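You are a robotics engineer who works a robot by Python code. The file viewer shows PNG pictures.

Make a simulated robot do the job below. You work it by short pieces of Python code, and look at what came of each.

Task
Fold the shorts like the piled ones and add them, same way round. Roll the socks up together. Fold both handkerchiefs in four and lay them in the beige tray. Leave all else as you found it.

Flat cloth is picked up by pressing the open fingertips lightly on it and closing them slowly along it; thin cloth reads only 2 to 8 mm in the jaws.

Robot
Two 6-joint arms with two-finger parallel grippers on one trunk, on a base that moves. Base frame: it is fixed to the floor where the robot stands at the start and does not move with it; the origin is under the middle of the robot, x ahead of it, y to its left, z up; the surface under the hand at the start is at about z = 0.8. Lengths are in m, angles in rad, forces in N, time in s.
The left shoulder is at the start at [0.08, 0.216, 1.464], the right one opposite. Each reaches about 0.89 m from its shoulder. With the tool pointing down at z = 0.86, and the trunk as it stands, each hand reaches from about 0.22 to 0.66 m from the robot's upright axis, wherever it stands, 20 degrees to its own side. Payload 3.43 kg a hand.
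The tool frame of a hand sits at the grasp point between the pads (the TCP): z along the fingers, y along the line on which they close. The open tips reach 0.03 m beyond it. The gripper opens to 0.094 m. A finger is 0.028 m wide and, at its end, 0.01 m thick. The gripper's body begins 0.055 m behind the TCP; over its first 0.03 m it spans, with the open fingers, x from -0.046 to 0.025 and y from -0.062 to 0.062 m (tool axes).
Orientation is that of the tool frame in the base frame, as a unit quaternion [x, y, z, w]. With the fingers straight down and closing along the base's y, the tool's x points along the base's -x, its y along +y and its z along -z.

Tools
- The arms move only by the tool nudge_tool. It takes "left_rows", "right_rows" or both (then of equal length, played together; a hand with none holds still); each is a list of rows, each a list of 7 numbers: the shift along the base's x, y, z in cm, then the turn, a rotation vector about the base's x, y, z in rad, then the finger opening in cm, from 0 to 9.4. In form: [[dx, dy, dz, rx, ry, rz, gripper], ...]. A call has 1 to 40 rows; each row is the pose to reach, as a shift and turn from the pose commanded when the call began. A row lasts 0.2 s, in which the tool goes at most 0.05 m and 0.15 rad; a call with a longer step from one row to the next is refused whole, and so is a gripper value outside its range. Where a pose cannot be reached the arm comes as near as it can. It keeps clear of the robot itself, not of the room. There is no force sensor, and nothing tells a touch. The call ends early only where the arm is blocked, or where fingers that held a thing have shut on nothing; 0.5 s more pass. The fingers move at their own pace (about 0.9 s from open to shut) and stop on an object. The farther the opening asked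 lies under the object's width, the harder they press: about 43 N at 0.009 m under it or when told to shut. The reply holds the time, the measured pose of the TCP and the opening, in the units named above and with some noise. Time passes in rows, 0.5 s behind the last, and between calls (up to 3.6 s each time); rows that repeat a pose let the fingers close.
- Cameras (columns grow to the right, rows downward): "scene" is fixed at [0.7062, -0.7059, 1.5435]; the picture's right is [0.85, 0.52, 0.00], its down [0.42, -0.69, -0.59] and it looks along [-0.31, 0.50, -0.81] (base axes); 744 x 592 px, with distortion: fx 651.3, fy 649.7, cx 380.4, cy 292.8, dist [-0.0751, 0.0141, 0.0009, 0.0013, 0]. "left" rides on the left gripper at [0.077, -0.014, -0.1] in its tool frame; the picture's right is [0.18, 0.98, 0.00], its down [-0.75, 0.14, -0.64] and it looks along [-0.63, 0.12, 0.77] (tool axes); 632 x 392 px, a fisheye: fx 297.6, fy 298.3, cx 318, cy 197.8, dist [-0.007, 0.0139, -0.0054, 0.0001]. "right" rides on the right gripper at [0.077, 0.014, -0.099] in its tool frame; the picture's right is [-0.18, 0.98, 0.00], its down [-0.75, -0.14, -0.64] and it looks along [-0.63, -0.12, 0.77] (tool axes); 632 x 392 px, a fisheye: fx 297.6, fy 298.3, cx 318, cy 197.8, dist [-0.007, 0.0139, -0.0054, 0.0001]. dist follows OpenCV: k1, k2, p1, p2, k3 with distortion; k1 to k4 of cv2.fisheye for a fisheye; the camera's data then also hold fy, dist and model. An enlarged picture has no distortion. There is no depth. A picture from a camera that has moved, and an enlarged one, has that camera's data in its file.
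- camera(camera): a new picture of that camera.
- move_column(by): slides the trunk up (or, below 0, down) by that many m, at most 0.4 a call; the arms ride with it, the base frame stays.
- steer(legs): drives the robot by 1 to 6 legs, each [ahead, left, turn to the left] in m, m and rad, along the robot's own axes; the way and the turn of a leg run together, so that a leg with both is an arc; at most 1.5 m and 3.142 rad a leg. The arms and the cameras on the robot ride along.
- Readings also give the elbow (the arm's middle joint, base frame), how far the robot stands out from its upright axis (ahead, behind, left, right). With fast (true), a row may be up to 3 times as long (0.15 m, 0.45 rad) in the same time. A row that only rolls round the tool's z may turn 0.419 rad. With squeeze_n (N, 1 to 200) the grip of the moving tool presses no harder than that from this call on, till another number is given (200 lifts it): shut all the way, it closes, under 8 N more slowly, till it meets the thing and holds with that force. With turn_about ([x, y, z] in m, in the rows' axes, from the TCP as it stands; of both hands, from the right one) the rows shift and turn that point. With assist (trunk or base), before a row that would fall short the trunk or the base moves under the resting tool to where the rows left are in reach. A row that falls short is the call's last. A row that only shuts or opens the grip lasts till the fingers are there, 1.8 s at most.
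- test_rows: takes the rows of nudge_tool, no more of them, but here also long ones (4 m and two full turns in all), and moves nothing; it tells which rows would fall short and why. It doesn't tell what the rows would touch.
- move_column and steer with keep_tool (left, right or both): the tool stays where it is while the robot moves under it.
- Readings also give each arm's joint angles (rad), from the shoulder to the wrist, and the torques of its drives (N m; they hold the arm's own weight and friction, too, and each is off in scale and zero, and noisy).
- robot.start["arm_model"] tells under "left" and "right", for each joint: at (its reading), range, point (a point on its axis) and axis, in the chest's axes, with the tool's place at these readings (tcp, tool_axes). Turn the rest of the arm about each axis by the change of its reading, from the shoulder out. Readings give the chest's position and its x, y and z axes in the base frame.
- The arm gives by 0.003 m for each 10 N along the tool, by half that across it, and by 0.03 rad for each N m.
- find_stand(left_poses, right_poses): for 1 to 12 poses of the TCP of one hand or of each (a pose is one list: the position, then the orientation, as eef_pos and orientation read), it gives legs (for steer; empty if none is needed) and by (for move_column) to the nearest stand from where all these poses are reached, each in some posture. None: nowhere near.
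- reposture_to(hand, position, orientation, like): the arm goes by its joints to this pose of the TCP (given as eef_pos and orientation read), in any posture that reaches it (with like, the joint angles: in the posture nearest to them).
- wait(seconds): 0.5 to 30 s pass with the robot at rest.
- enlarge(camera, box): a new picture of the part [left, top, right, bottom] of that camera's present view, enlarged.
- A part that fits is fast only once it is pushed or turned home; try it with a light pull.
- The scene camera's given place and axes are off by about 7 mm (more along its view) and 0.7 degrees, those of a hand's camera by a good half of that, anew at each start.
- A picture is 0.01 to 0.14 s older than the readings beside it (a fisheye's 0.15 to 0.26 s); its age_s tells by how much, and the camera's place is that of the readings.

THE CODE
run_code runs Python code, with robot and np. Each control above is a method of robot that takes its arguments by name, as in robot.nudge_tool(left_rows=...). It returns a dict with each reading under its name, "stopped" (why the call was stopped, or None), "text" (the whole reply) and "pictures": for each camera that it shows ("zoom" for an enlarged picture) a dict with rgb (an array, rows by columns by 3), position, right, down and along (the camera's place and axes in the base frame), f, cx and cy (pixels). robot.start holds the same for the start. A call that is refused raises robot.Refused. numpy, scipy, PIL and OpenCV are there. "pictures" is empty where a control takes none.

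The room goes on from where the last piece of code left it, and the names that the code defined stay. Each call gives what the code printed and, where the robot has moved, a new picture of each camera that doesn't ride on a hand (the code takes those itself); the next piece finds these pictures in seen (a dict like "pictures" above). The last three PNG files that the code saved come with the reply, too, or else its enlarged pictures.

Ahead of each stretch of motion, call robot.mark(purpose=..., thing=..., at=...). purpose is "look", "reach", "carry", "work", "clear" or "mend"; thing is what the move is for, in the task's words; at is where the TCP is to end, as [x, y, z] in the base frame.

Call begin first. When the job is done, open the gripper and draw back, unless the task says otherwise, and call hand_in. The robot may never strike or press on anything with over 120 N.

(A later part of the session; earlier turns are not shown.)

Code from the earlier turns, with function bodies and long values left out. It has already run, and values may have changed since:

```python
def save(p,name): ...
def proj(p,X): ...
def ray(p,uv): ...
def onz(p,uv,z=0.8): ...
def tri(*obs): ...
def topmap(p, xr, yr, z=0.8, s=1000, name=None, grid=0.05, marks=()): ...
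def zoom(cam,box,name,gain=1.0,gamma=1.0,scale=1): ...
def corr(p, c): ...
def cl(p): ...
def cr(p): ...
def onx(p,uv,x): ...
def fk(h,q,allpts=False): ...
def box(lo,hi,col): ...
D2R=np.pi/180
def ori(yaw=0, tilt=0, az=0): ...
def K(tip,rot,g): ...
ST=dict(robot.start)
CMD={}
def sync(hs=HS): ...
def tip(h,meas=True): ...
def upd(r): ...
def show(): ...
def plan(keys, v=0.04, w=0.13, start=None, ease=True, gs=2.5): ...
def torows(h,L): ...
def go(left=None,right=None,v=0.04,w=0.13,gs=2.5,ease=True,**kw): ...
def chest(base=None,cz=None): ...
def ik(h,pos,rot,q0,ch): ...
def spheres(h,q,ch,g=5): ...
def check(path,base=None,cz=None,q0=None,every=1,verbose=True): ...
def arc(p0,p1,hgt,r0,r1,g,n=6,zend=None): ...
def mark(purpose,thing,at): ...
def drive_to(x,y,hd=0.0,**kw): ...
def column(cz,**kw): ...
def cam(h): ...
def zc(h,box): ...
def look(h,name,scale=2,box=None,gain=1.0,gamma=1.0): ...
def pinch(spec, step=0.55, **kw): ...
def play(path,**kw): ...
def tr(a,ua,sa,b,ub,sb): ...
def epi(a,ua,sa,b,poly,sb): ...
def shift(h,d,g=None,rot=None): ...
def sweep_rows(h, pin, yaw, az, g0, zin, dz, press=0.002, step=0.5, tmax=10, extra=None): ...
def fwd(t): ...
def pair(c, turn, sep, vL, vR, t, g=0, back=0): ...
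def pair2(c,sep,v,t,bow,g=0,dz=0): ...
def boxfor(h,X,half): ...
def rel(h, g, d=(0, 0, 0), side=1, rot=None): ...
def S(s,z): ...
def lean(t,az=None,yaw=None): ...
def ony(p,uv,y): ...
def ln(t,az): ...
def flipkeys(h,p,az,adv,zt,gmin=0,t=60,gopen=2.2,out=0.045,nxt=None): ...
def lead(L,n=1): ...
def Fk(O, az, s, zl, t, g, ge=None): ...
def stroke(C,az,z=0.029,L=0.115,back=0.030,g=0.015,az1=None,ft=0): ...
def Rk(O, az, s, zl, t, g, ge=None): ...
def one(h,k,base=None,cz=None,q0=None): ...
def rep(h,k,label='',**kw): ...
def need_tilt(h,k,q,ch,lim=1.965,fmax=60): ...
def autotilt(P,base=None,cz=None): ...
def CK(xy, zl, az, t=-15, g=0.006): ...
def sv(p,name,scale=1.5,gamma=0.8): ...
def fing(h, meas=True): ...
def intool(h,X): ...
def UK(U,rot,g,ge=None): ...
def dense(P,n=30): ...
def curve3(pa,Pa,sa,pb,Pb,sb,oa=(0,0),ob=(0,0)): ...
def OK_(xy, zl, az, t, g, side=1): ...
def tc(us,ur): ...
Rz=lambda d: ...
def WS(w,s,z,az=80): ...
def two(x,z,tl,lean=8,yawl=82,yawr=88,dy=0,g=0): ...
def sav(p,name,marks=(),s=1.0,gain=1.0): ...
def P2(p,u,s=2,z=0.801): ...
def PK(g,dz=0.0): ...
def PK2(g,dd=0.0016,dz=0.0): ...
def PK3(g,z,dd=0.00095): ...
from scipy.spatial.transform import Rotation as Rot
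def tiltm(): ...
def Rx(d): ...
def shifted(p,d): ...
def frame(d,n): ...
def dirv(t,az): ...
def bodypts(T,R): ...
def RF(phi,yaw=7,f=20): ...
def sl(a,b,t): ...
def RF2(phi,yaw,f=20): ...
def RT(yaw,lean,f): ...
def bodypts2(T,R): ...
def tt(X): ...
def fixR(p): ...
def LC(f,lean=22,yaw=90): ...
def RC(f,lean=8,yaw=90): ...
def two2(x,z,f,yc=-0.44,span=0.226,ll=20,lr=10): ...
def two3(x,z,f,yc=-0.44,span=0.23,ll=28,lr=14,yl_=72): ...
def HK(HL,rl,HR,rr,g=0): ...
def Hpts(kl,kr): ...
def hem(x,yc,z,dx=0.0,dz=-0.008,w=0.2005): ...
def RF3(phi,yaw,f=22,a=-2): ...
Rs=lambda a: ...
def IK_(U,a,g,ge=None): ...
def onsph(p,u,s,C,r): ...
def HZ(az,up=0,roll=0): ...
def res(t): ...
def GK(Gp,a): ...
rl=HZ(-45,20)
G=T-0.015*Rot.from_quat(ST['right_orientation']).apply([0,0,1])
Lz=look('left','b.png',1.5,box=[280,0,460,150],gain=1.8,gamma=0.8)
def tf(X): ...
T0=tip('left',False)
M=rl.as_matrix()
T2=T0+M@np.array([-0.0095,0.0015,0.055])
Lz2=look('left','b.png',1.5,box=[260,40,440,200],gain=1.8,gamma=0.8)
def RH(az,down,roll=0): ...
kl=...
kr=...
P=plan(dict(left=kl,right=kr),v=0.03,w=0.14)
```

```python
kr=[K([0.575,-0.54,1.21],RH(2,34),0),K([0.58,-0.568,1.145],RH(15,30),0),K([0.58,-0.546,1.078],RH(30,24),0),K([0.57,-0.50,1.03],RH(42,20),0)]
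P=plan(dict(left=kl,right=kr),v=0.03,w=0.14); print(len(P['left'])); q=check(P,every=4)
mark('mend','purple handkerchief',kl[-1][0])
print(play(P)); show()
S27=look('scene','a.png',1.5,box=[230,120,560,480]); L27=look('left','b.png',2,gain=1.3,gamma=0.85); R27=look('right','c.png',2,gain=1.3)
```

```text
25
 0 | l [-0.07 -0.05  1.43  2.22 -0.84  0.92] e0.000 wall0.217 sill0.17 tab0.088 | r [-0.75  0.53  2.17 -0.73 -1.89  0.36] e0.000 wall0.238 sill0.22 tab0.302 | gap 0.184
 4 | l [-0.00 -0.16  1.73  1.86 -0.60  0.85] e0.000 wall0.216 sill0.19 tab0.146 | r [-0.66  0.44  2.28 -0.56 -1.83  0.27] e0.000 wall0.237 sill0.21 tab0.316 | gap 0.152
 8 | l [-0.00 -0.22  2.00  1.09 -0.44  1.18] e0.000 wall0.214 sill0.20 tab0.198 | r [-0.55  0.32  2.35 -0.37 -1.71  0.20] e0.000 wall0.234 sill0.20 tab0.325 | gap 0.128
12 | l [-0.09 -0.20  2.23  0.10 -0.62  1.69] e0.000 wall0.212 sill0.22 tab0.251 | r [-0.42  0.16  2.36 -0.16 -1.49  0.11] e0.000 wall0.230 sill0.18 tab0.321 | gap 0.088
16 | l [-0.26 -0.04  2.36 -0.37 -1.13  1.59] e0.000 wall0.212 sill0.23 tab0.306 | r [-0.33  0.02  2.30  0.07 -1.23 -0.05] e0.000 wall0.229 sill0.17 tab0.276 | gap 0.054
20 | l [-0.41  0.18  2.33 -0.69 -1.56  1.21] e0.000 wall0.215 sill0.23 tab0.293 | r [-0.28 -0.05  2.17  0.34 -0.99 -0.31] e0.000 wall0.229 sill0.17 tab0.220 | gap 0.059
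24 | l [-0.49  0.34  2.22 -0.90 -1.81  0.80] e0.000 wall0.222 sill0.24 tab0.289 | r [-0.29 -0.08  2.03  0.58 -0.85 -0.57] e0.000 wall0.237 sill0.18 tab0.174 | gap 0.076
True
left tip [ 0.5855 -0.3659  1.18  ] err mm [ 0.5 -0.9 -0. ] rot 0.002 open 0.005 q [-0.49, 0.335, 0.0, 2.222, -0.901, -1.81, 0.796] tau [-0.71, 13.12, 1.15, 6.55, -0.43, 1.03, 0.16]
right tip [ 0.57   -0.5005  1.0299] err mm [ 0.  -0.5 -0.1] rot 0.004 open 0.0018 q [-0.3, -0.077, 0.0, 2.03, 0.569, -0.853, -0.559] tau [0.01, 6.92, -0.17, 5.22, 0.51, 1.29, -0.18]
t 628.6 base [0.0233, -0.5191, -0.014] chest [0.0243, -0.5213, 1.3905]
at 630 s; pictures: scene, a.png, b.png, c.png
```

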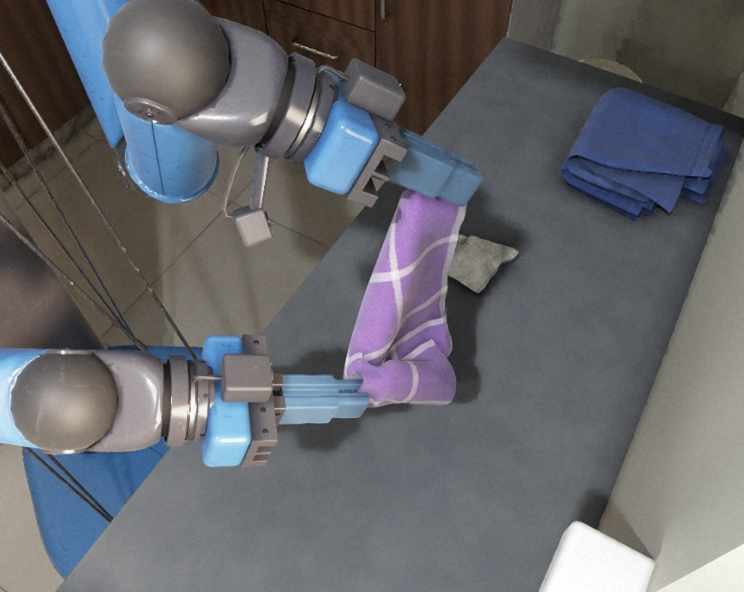

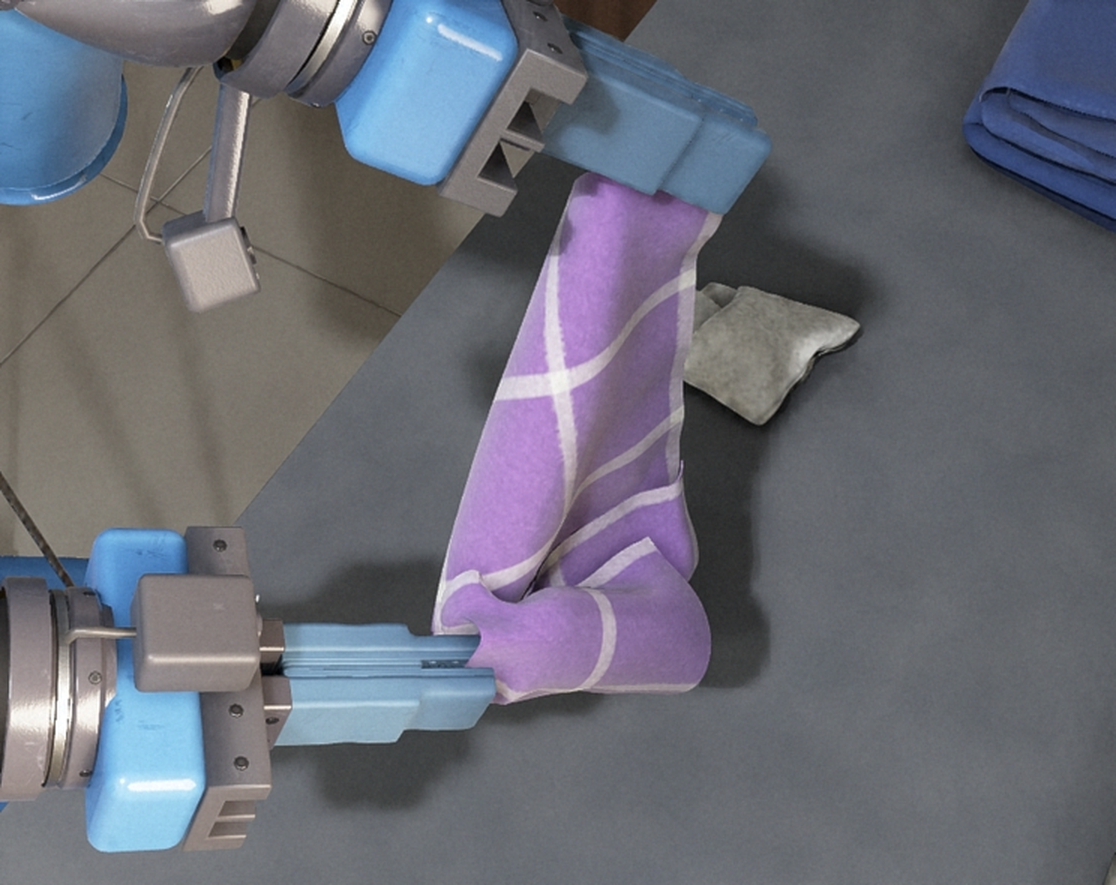

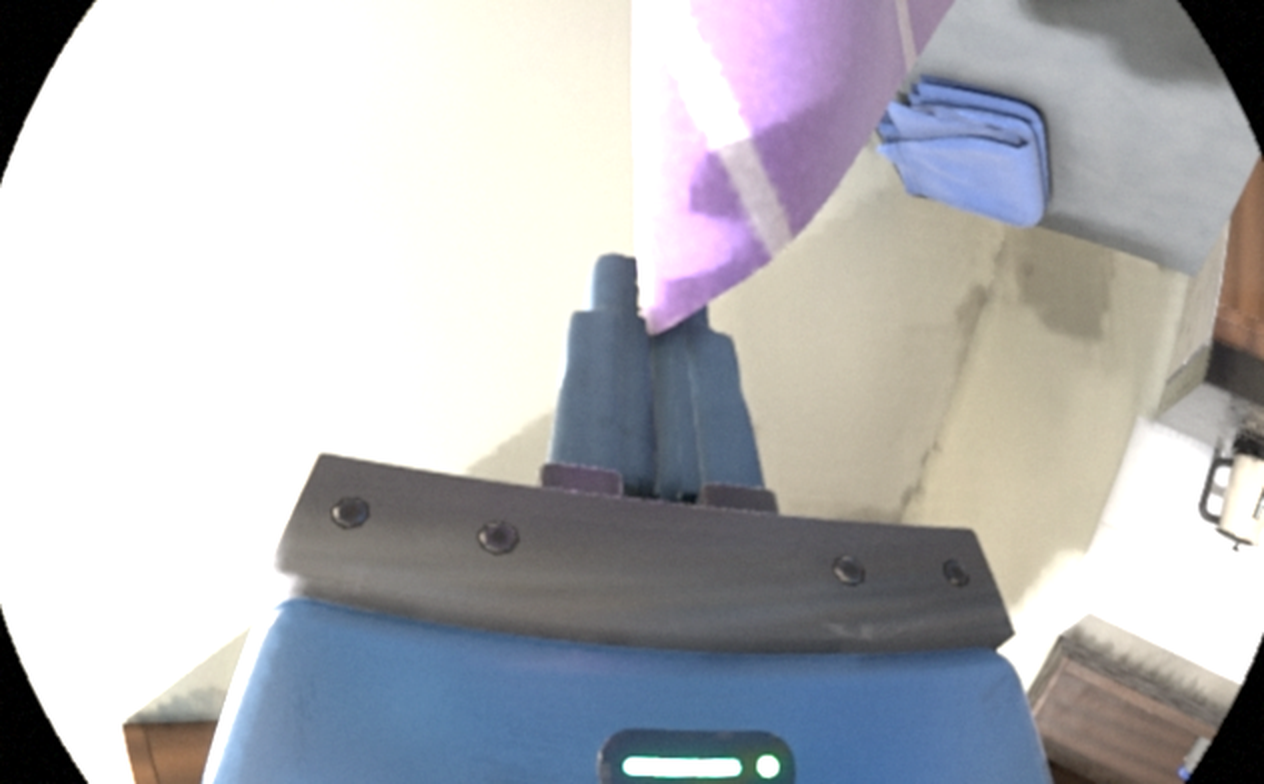

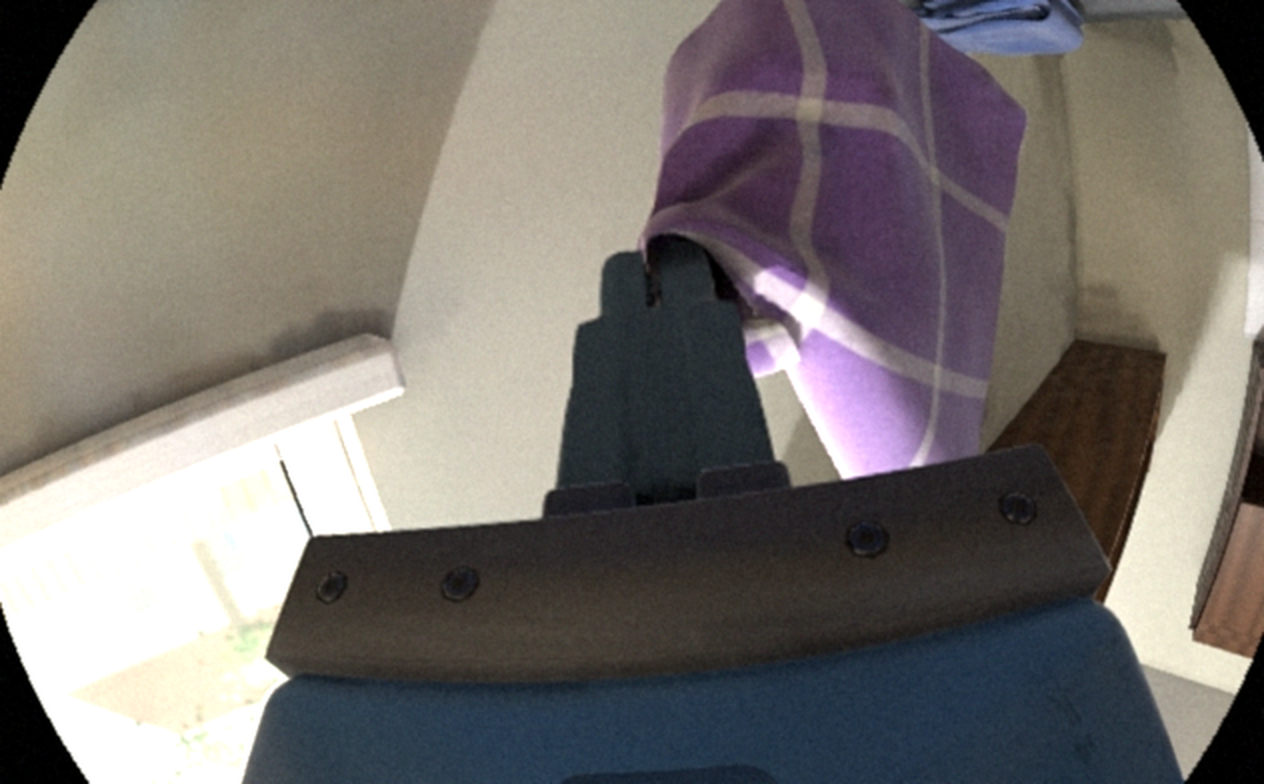

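```python
T=tip('right',False); r0=CMD['right'][1]; d0=r0.apply([0,0,1])
kr=[K(T-0.003*d0+[0,0.002,-0.002],r0,2.0),K(T-0.03*d0+[0,0,-0.012],r0,3.0),K([0.51,-0.525,0.965],RH(50,16),3.2)]
P=plan(dict(right=kr),v=[0.01,0.015,0.025],w=0.1,gs=0.9); print(len(P['right'])); q=check(P,every=3)
mark('mend','purple handkerchief',kr[-1][0])
print(play(P)); show()
```

```text
8
 0 | r [-0.29 -0.08  2.03  0.58 -0.85 -0.57] e0.000 wall0.235 sill0.18 tab0.174 | gap 0.077
 3 | r [-0.26 -0.13  2.07  0.61 -0.87 -0.60] e0.000 wall0.242 sill0.18 tab0.173 | gap 0.086
 6 | r [-0.17 -0.23  1.98  0.97 -0.83 -1.01] e0.000 wall0.276 sill0.22 tab0.118 | gap 0.140
 7 | r [-0.16 -0.25  1.93  1.06 -0.82 -1.13] e0.000 wall0.283 sill0.24 tab0.098 | gap 0.157
True
left tip [ 0.5853 -0.3662  1.1802] err mm [ 0.3 -1.2  0.2] rot 0.003 open 0.005 q [-0.489, 0.335, 0.0, 2.224, -0.899, -1.81, 0.798] tau [-0.94, 13.14, 1.1, 6.62, -0.56, 1.01, 0.16]
right tip [ 0.5097 -0.5262  0.9652] err mm [-0.3 -1.2  0.2] rot 0.006 open 0.0307 q [-0.162, -0.251, 0.0, 1.936, 1.061, -0.813, -1.126] tau [-0.32, 3.93, -0.18, 5.6, 0.73, 0.85, -0.1]
t 632.5 base [0.0232, -0.5191, -0.014] chest [0.0239, -0.5214, 1.3905]
at 633 s; pictures: scene
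```

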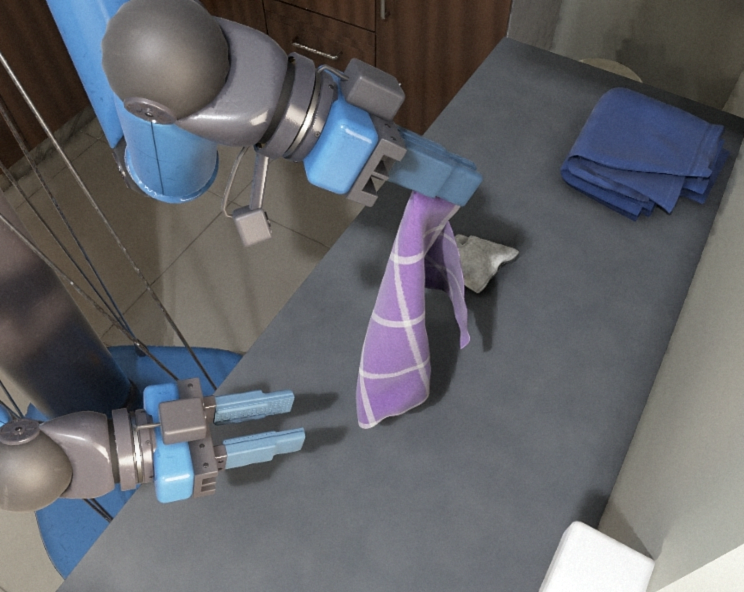

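```python
S28=look('scene','a.png',1.5,box=[300,140,560,420]); L28=look('left','b.png',2,gain=1.0); R28=look('right','c.png',2,gain=1.3)
```

```text
at 635 s; pictures: a.png, b.png, c.png
```

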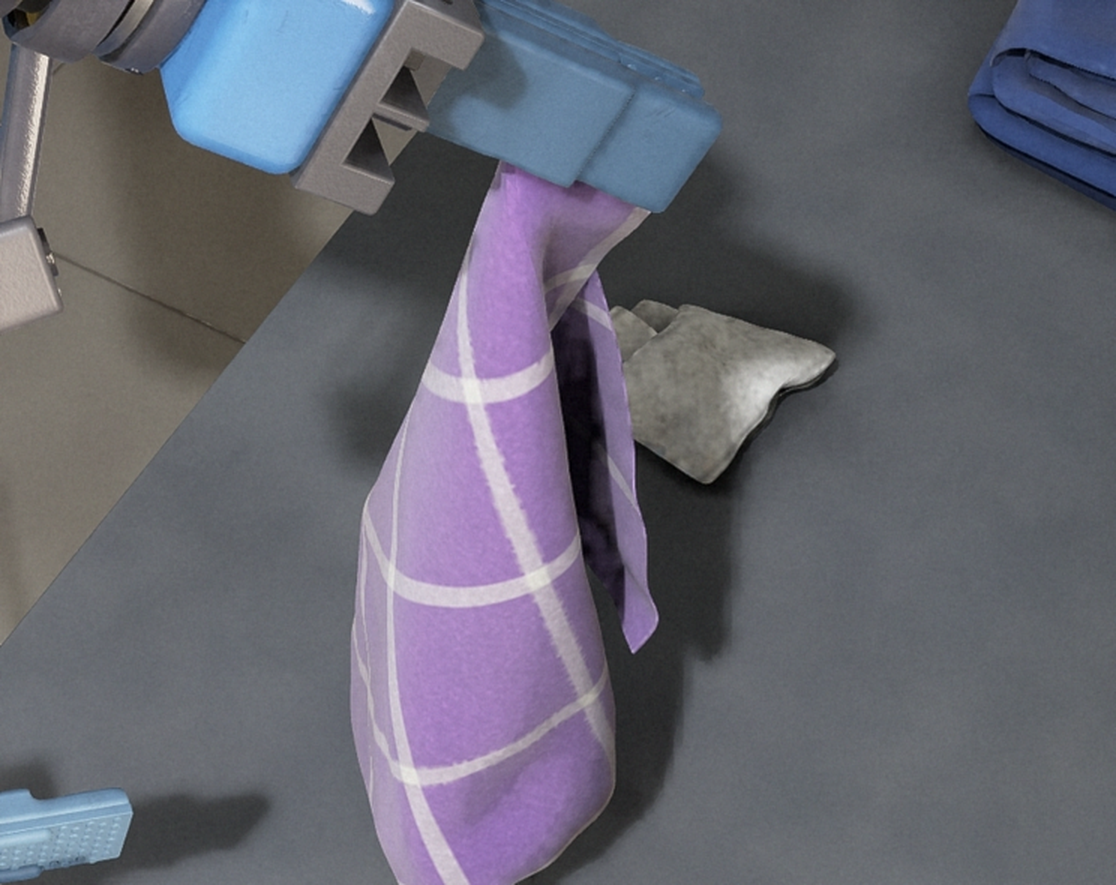

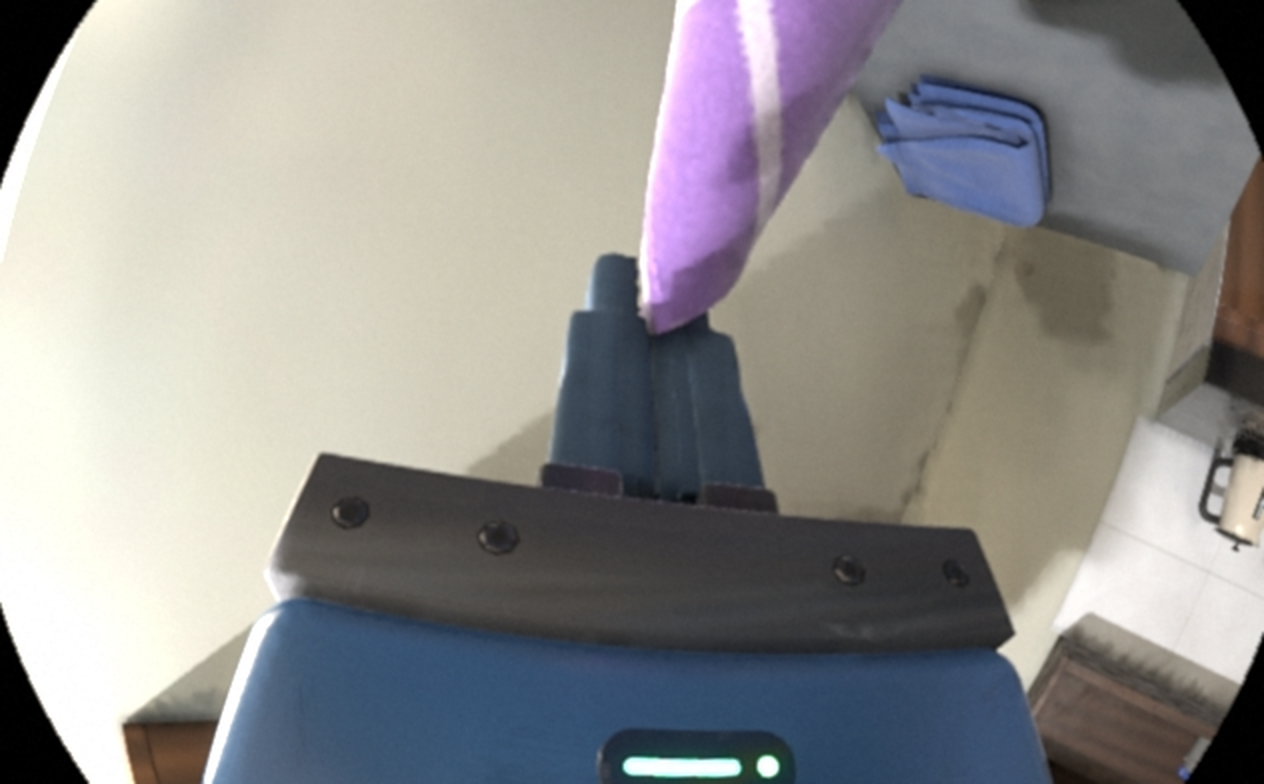

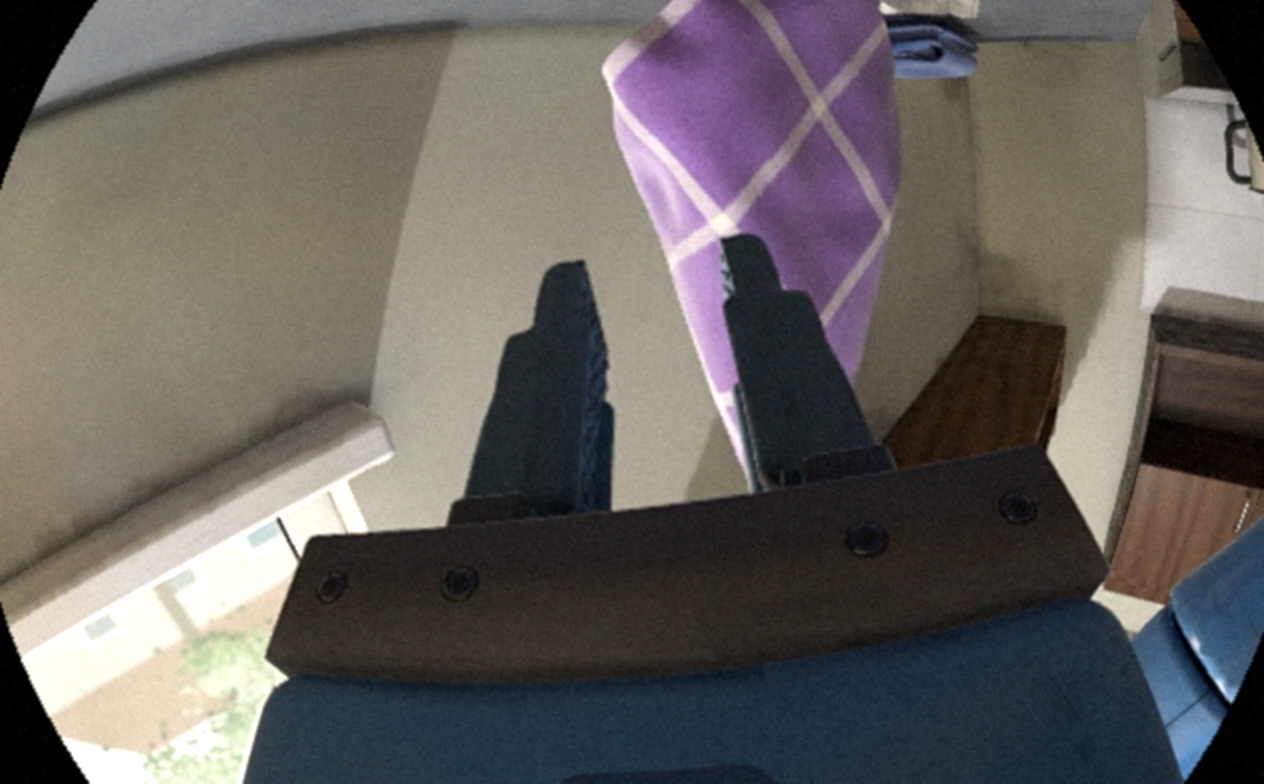

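```python
Ss=shifted(S28,np.array([0.0,-0.0035,0])); Ml=CMD['left'][1].as_matrix(); GL=tip('left')-0.025*Ml[:,2]+0.014*Ml[:,0]; print(GL)
for n,u,r in [('A',(635,652),0.232),('bulge',(657,615),0.21),('lq',(633,500),0.168),('mid',(610,325),0.1)]: print(n,onsph(Ss,u,1.5,GL,r))
def GLK(Gp,r): M=r.as_matrix(); return K(np.array(Gp)+0.025*M[:,2]-0.014*M[:,0],r,0)
kl=[GLK([0.565,-0.385,1.182],RH(-10,31,-12)),GLK([0.565,-0.39,1.185],RH(-58,30,-10))]
P=plan(dict(left=kl),v=0.02,w=0.1); print(len(P['left'])); q=check(P,every=3)
mark('mend','purple handkerchief',kl[-1][0])
print(play(P)); show()
```

```text
[ 0.5642 -0.3854  1.1819]
A (array([ 0.6615, -0.5642,  1.2932]), array([ 0.5989, -0.3682,  0.9532]))
bulge (array([ 0.6584, -0.5472,  1.277 ]), array([ 0.603 , -0.3654,  0.9765]))
lq (array([ 0.6403, -0.5156,  1.2559]), array([ 0.5848, -0.3562,  1.0178]))
mid (array([ 0.6102, -0.4611,  1.2283]), array([ 0.567 , -0.3512,  1.088 ]))
19
 0 | l [-0.48  0.32  2.24 -0.86 -1.79  0.77] e0.000 wall0.221 sill0.23 tab0.287 | gap 0.157
 3 | l [-0.40  0.25  2.36 -0.59 -1.69  0.58] e0.000 wall0.219 sill0.23 tab0.310 | gap 0.172
 6 | l [-0.27  0.20  2.43 -0.26 -1.62  0.37] e0.000 wall0.218 sill0.22 tab0.307 | gap 0.195
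 9 | l [-0.11  0.20  2.44  0.10 -1.60  0.15] e0.000 wall0.217 sill0.22 tab0.306 | gap 0.220
12 | l [ 0.04  0.22  2.39  0.46 -1.63 -0.06] e0.000 wall0.217 sill0.22 tab0.278 | gap 0.240
15 | l [ 0.14  0.29  2.29  0.76 -1.71 -0.26] e0.000 wall0.219 sill0.22 tab0.254 | gap 0.241
18 | l [ 0.19  0.36  2.17  0.97 -1.79 -0.40] e0.000 wall0.221 sill0.22 tab0.234 | gap 0.238
True
left tip [ 0.5821 -0.4136  1.1849] err mm [-0.1 -0.7  0.5] rot 0.004 open 0.0046 q [0.192, 0.356, 0.0, 2.175, 0.974, -1.798, -0.403] tau [-0.52, 14.14, 0.85, 6.78, 0.69, 0.84, 0.19]
right tip [ 0.51   -0.5259  0.9648] err mm [ 0.  -0.9 -0.2] rot 0.003 open 0.0307 q [-0.162, -0.25, 0.0, 1.936, 1.058, -0.813, -1.122] tau [0.29, 3.84, -0.18, 5.53, 0.88, 0.77, -0.16]
t 639.6 base [0.0233, -0.519, -0.014] chest [0.0243, -0.5212, 1.3905]
at 640 s; pictures: scene
```

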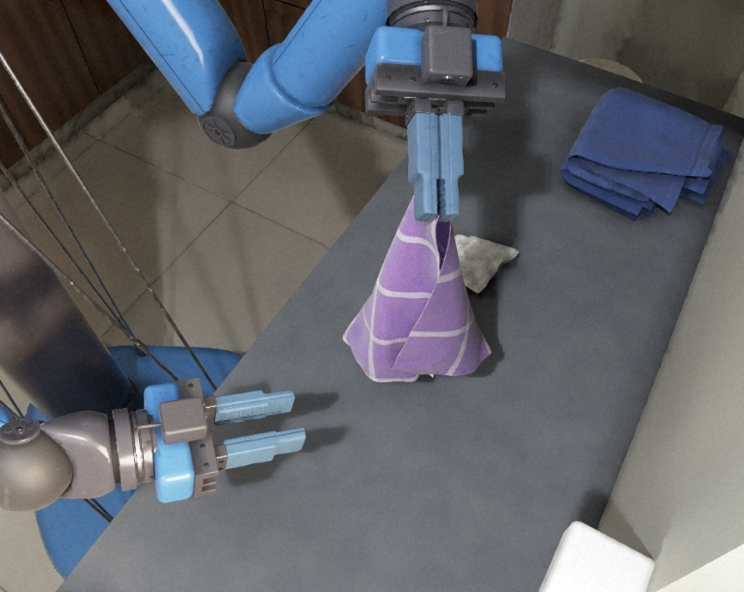

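```python
S29=look('scene','a.png',1.5,box=[270,170,550,470]); R29=look('right','c.png',2,gain=1.3); Rz29=look('right','b.png',1.5,box=[270,0,470,200],gain=1.5,gamma=0.85)
```

```text
at 641 s; pictures: a.png, c.png, b.png
```

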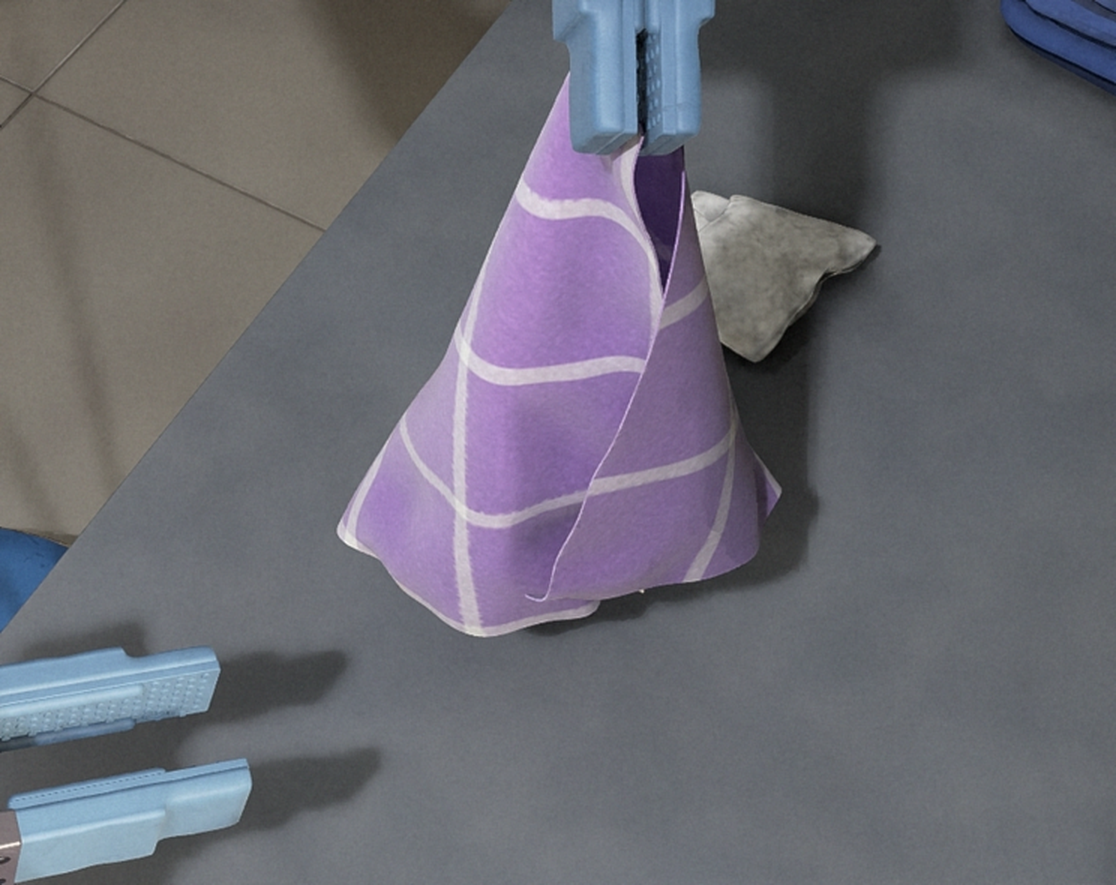

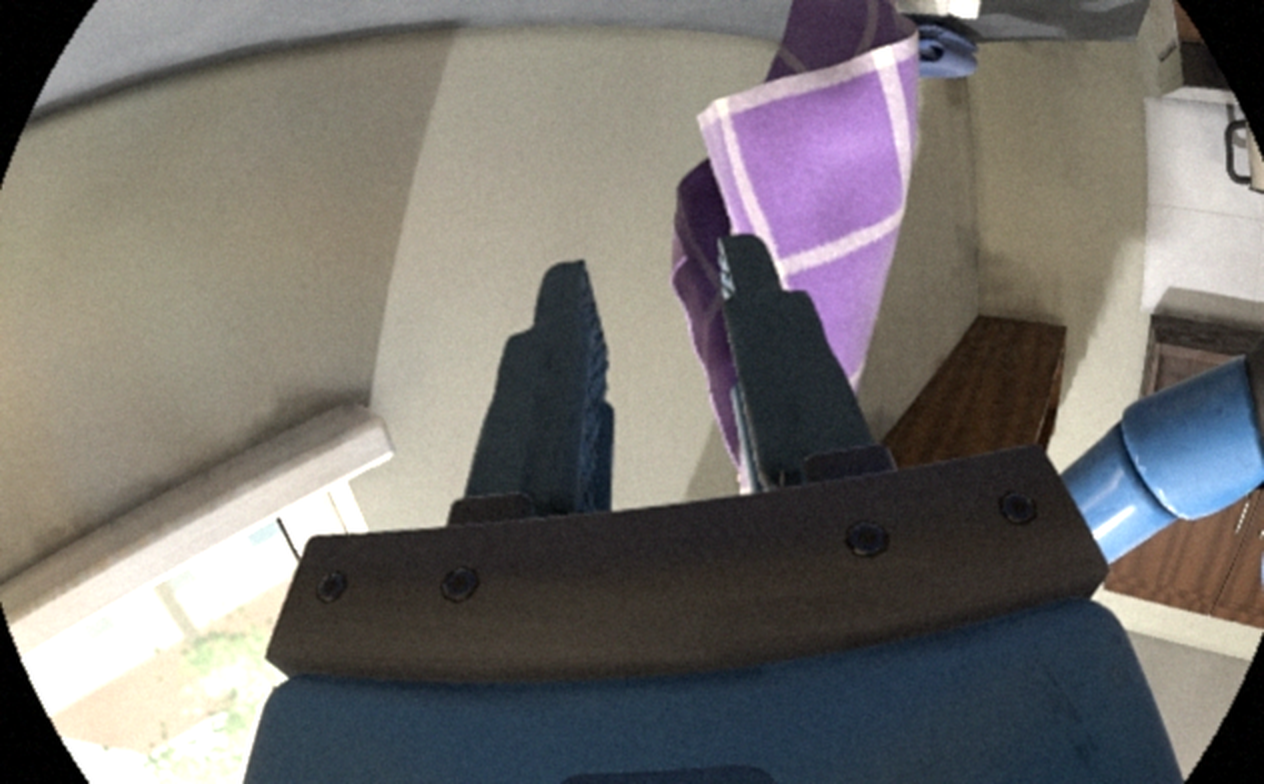

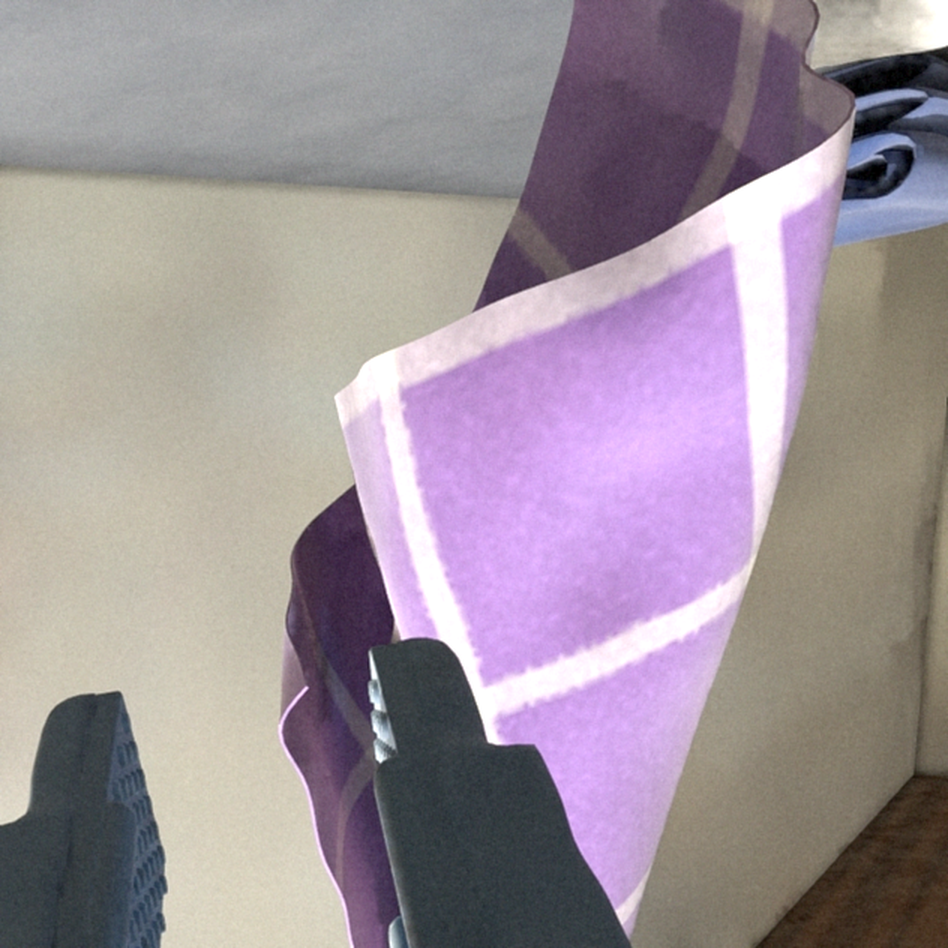

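```python
Ss=shifted(S29,np.array([0.0,-0.0035,0])); Rf=fixR(Rz29)
M=Rot.from_quat(ST['right_orientation']).as_matrix(); TL=tip('right'); Ml=CMD['left'][1].as_matrix(); GL=tip('left')-0.025*Ml[:,2]+0.014*Ml[:,0]
for n,a,b in [('A',(526,597),(307,687)),('bulge',(551,590),(280,730)),('lq',(588,490),(345,915)),('side stripe',(692,578),(290,600)),('inner edge stripe',(474,632),(385,355)),('inner cross',(468,517),(480,700)),('inner2',(343,535),(750,195))]:
    X,e=tr(Ss,a,1.5,Rf,b,1.5); print(n,X,e,tf(X),round(np.linalg.norm(X-GL),3))
Sz=look('scene','a.png',1.5,box=[365,310,465,400])
```

```text
A [ 0.5707 -0.4381  0.977 ] 0.0009 [-0.041   0.0102  0.0987] 0.214
bulge [ 0.5801 -0.4376  0.988 ] 0.002 [-0.0533  0.0033  0.1019] 0.204
lq [ 0.5821 -0.4252  1.042 ] 0.0016 [-0.1082  0.0097  0.0974] 0.149
side stripe [ 0.6117 -0.3939  0.9633] 0.001 [-0.0444  0.0074  0.1604] 0.227
inner edge stripe [ 0.5459 -0.4299  0.9126] 0.0009 [0.0236 0.0345 0.1071] 0.276
inner cross [ 0.5373 -0.4228  0.983 ] 0.0017 [-0.0441  0.0456  0.0876] 0.207
inner2 [ 0.4802 -0.4167  0.9029] 0.0028 [0.0417 0.0933 0.0788] 0.296
at 641 s; pictures: a.png
```

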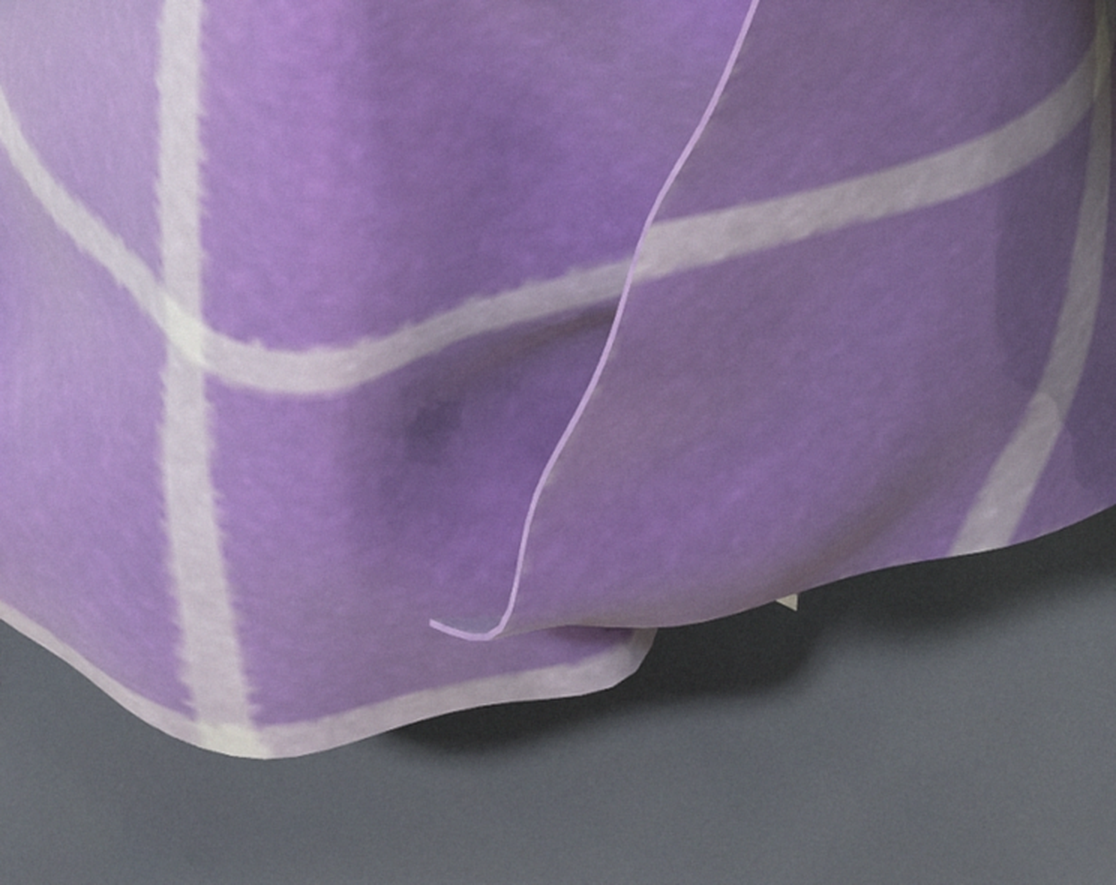

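```python
rr=CMD['right'][1]; M=rr.as_matrix(); T0=tip('right')+np.array([0,0.0009,0])
T2=T0+M@np.array([-0.053,0.0055,0.116])
kr=[K(T0+M@np.array([-0.047,0.005,0.06]),rr,2.6),K(T0+M@np.array([-0.053,0.0055,0.092]),rr,2.4),K(T2,rr,2.4)]
P=plan(dict(right=kr),v=[0.025,0.015,0.01]); print(len(P['right'])); q=check(P,every=4)
mark('mend','purple handkerchief',kr[-1][0])
print(play(P)); show()
Sz=look('scene','a.png',1.5,box=[345,300,465,410]); Rz30=look('right','b.png',1.5,box=[250,50,410,210],gain=1.7,gamma=0.8)
```

```text
9
 0 | r [-0.19 -0.22  1.93  1.02 -0.81 -1.07] e0.000 wall0.275 sill0.23 tab0.106 | gap 0.219
 4 | r [-0.35 -0.05  1.83  0.84 -0.72 -0.86] e0.000 wall0.232 sill0.19 tab0.125 | gap 0.153
 8 | r [-0.40  0.03  1.71  0.82 -0.66 -0.85] e0.000 wall0.209 sill0.18 tab0.117 | gap 0.140
True
left tip [ 0.5824 -0.4136  1.1847] err mm [ 0.2 -0.7  0.2] rot 0.003 open 0.0046 q [0.192, 0.354, 0.0, 2.173, 0.974, -1.796, -0.405] tau [-0.97, 13.39, 1.09, 6.67, 0.66, 0.98, 0.08]
right tip [ 0.5873 -0.4252  0.9836] err mm [ 0.4 -0.3 -0.2] rot 0.005 open 0.0248 q [-0.4, 0.035, 0.0, 1.712, 0.822, -0.665, -0.85] tau [-0.06, 8.45, 0.02, 5.47, 0.51, 1.11, -0.11]
t 643.4 base [0.0233, -0.519, -0.014] chest [0.0243, -0.5212, 1.3905]
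at 644 s; pictures: scene, a.png, b.png
```

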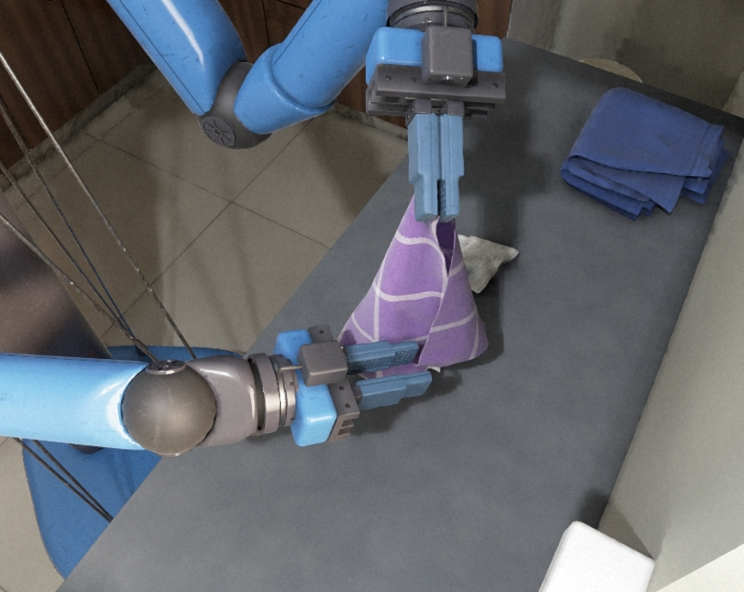

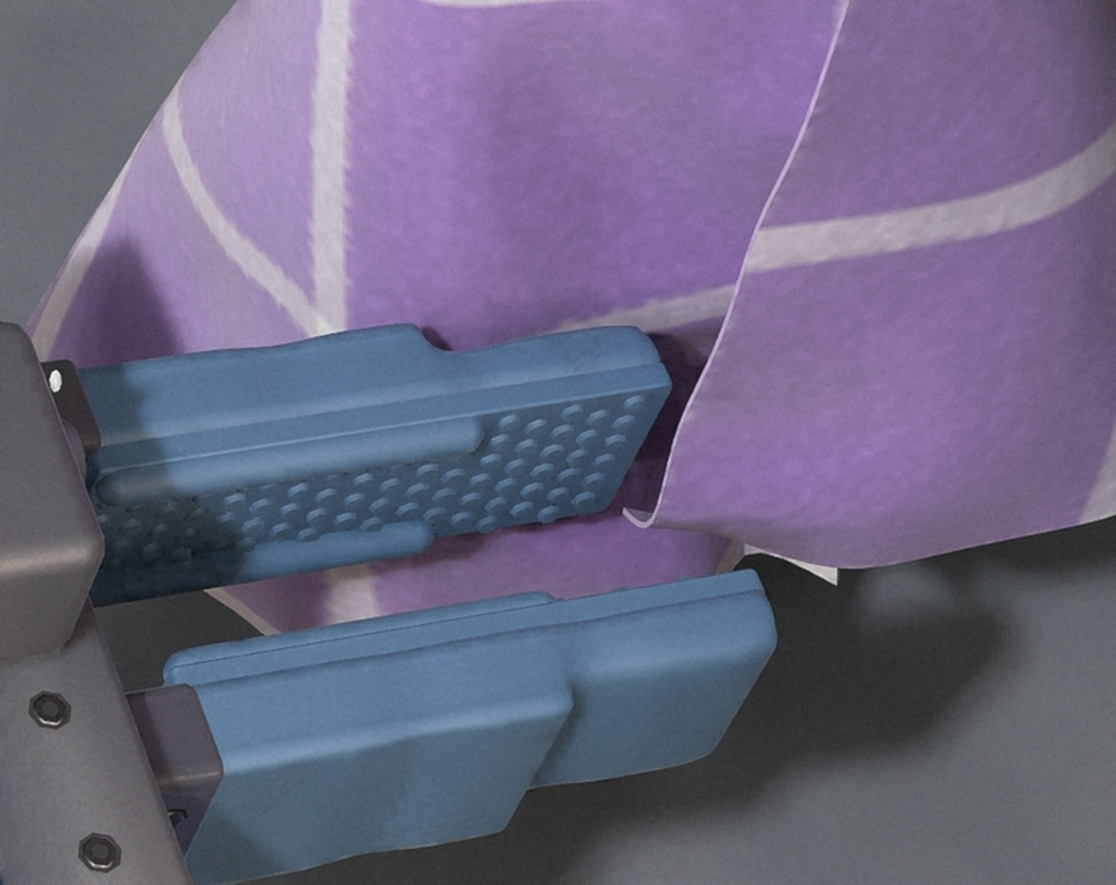

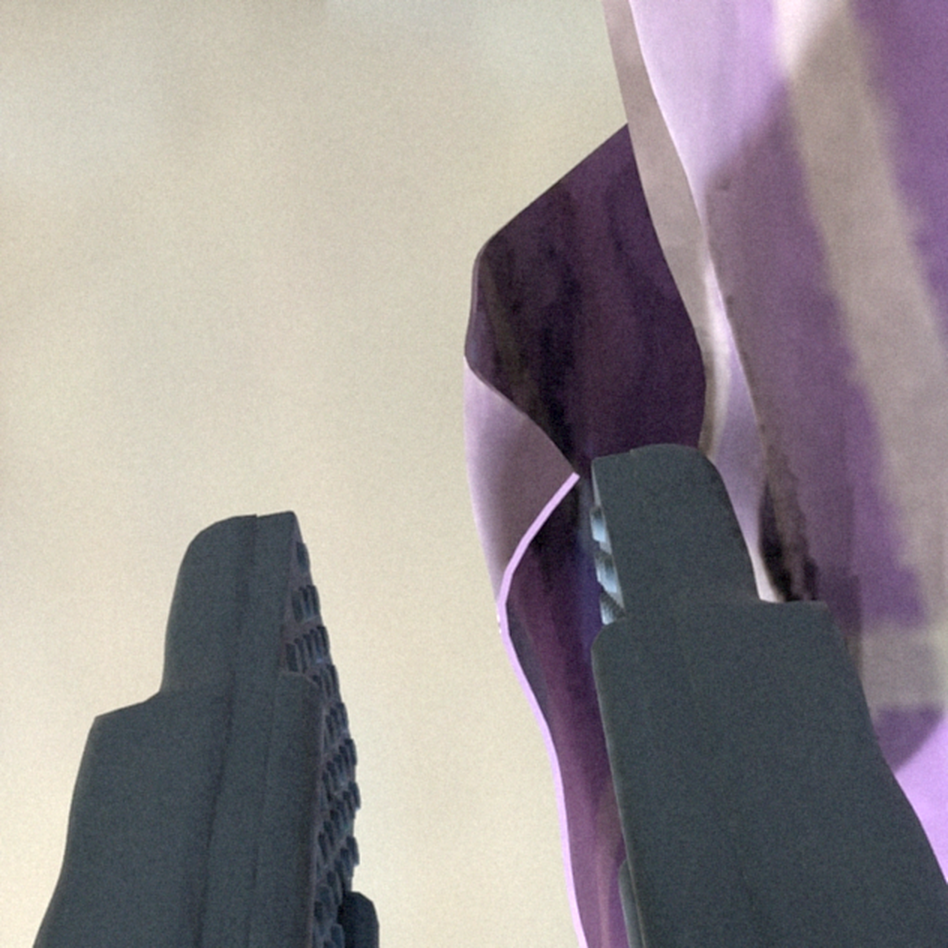

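```python
T3=T2+M@np.array([0.0,-0.009,0.003])
mark('mend','purple handkerchief',K(T3,rr,2.4)[0])
print(go(right=[K(T3,rr,2.4)],v=0.003)); show()
Sz=look('scene','a.png',1.5,box=[345,300,465,410]); Rz30=look('right','b.png',1.5,box=[250,50,410,210],gain=1.7,gamma=0.8)
```

```text
True
left tip [ 0.5824 -0.4136  1.1847] err mm [ 0.2 -0.7  0.2] rot 0.003 open 0.0046 q [0.192, 0.354, 0.0, 2.173, 0.974, -1.796, -0.405] tau [-0.92, 13.68, 1.12, 6.78, 0.68, 0.91, 0.16]
right tip [ 0.5953 -0.4286  0.9825] err mm [-0.3 -0.2 -0.5] rot 0.006 open 0.0248 q [-0.384, 0.052, 0.0, 1.688, 0.845, -0.674, -0.876] tau [0.42, 9.09, -0.27, 5.33, 0.67, 1.18, -0.16]
t 645.1 base [0.0233, -0.5191, -0.014] chest [0.0243, -0.5212, 1.3905]
at 645 s; pictures: scene, a.png, b.png
```

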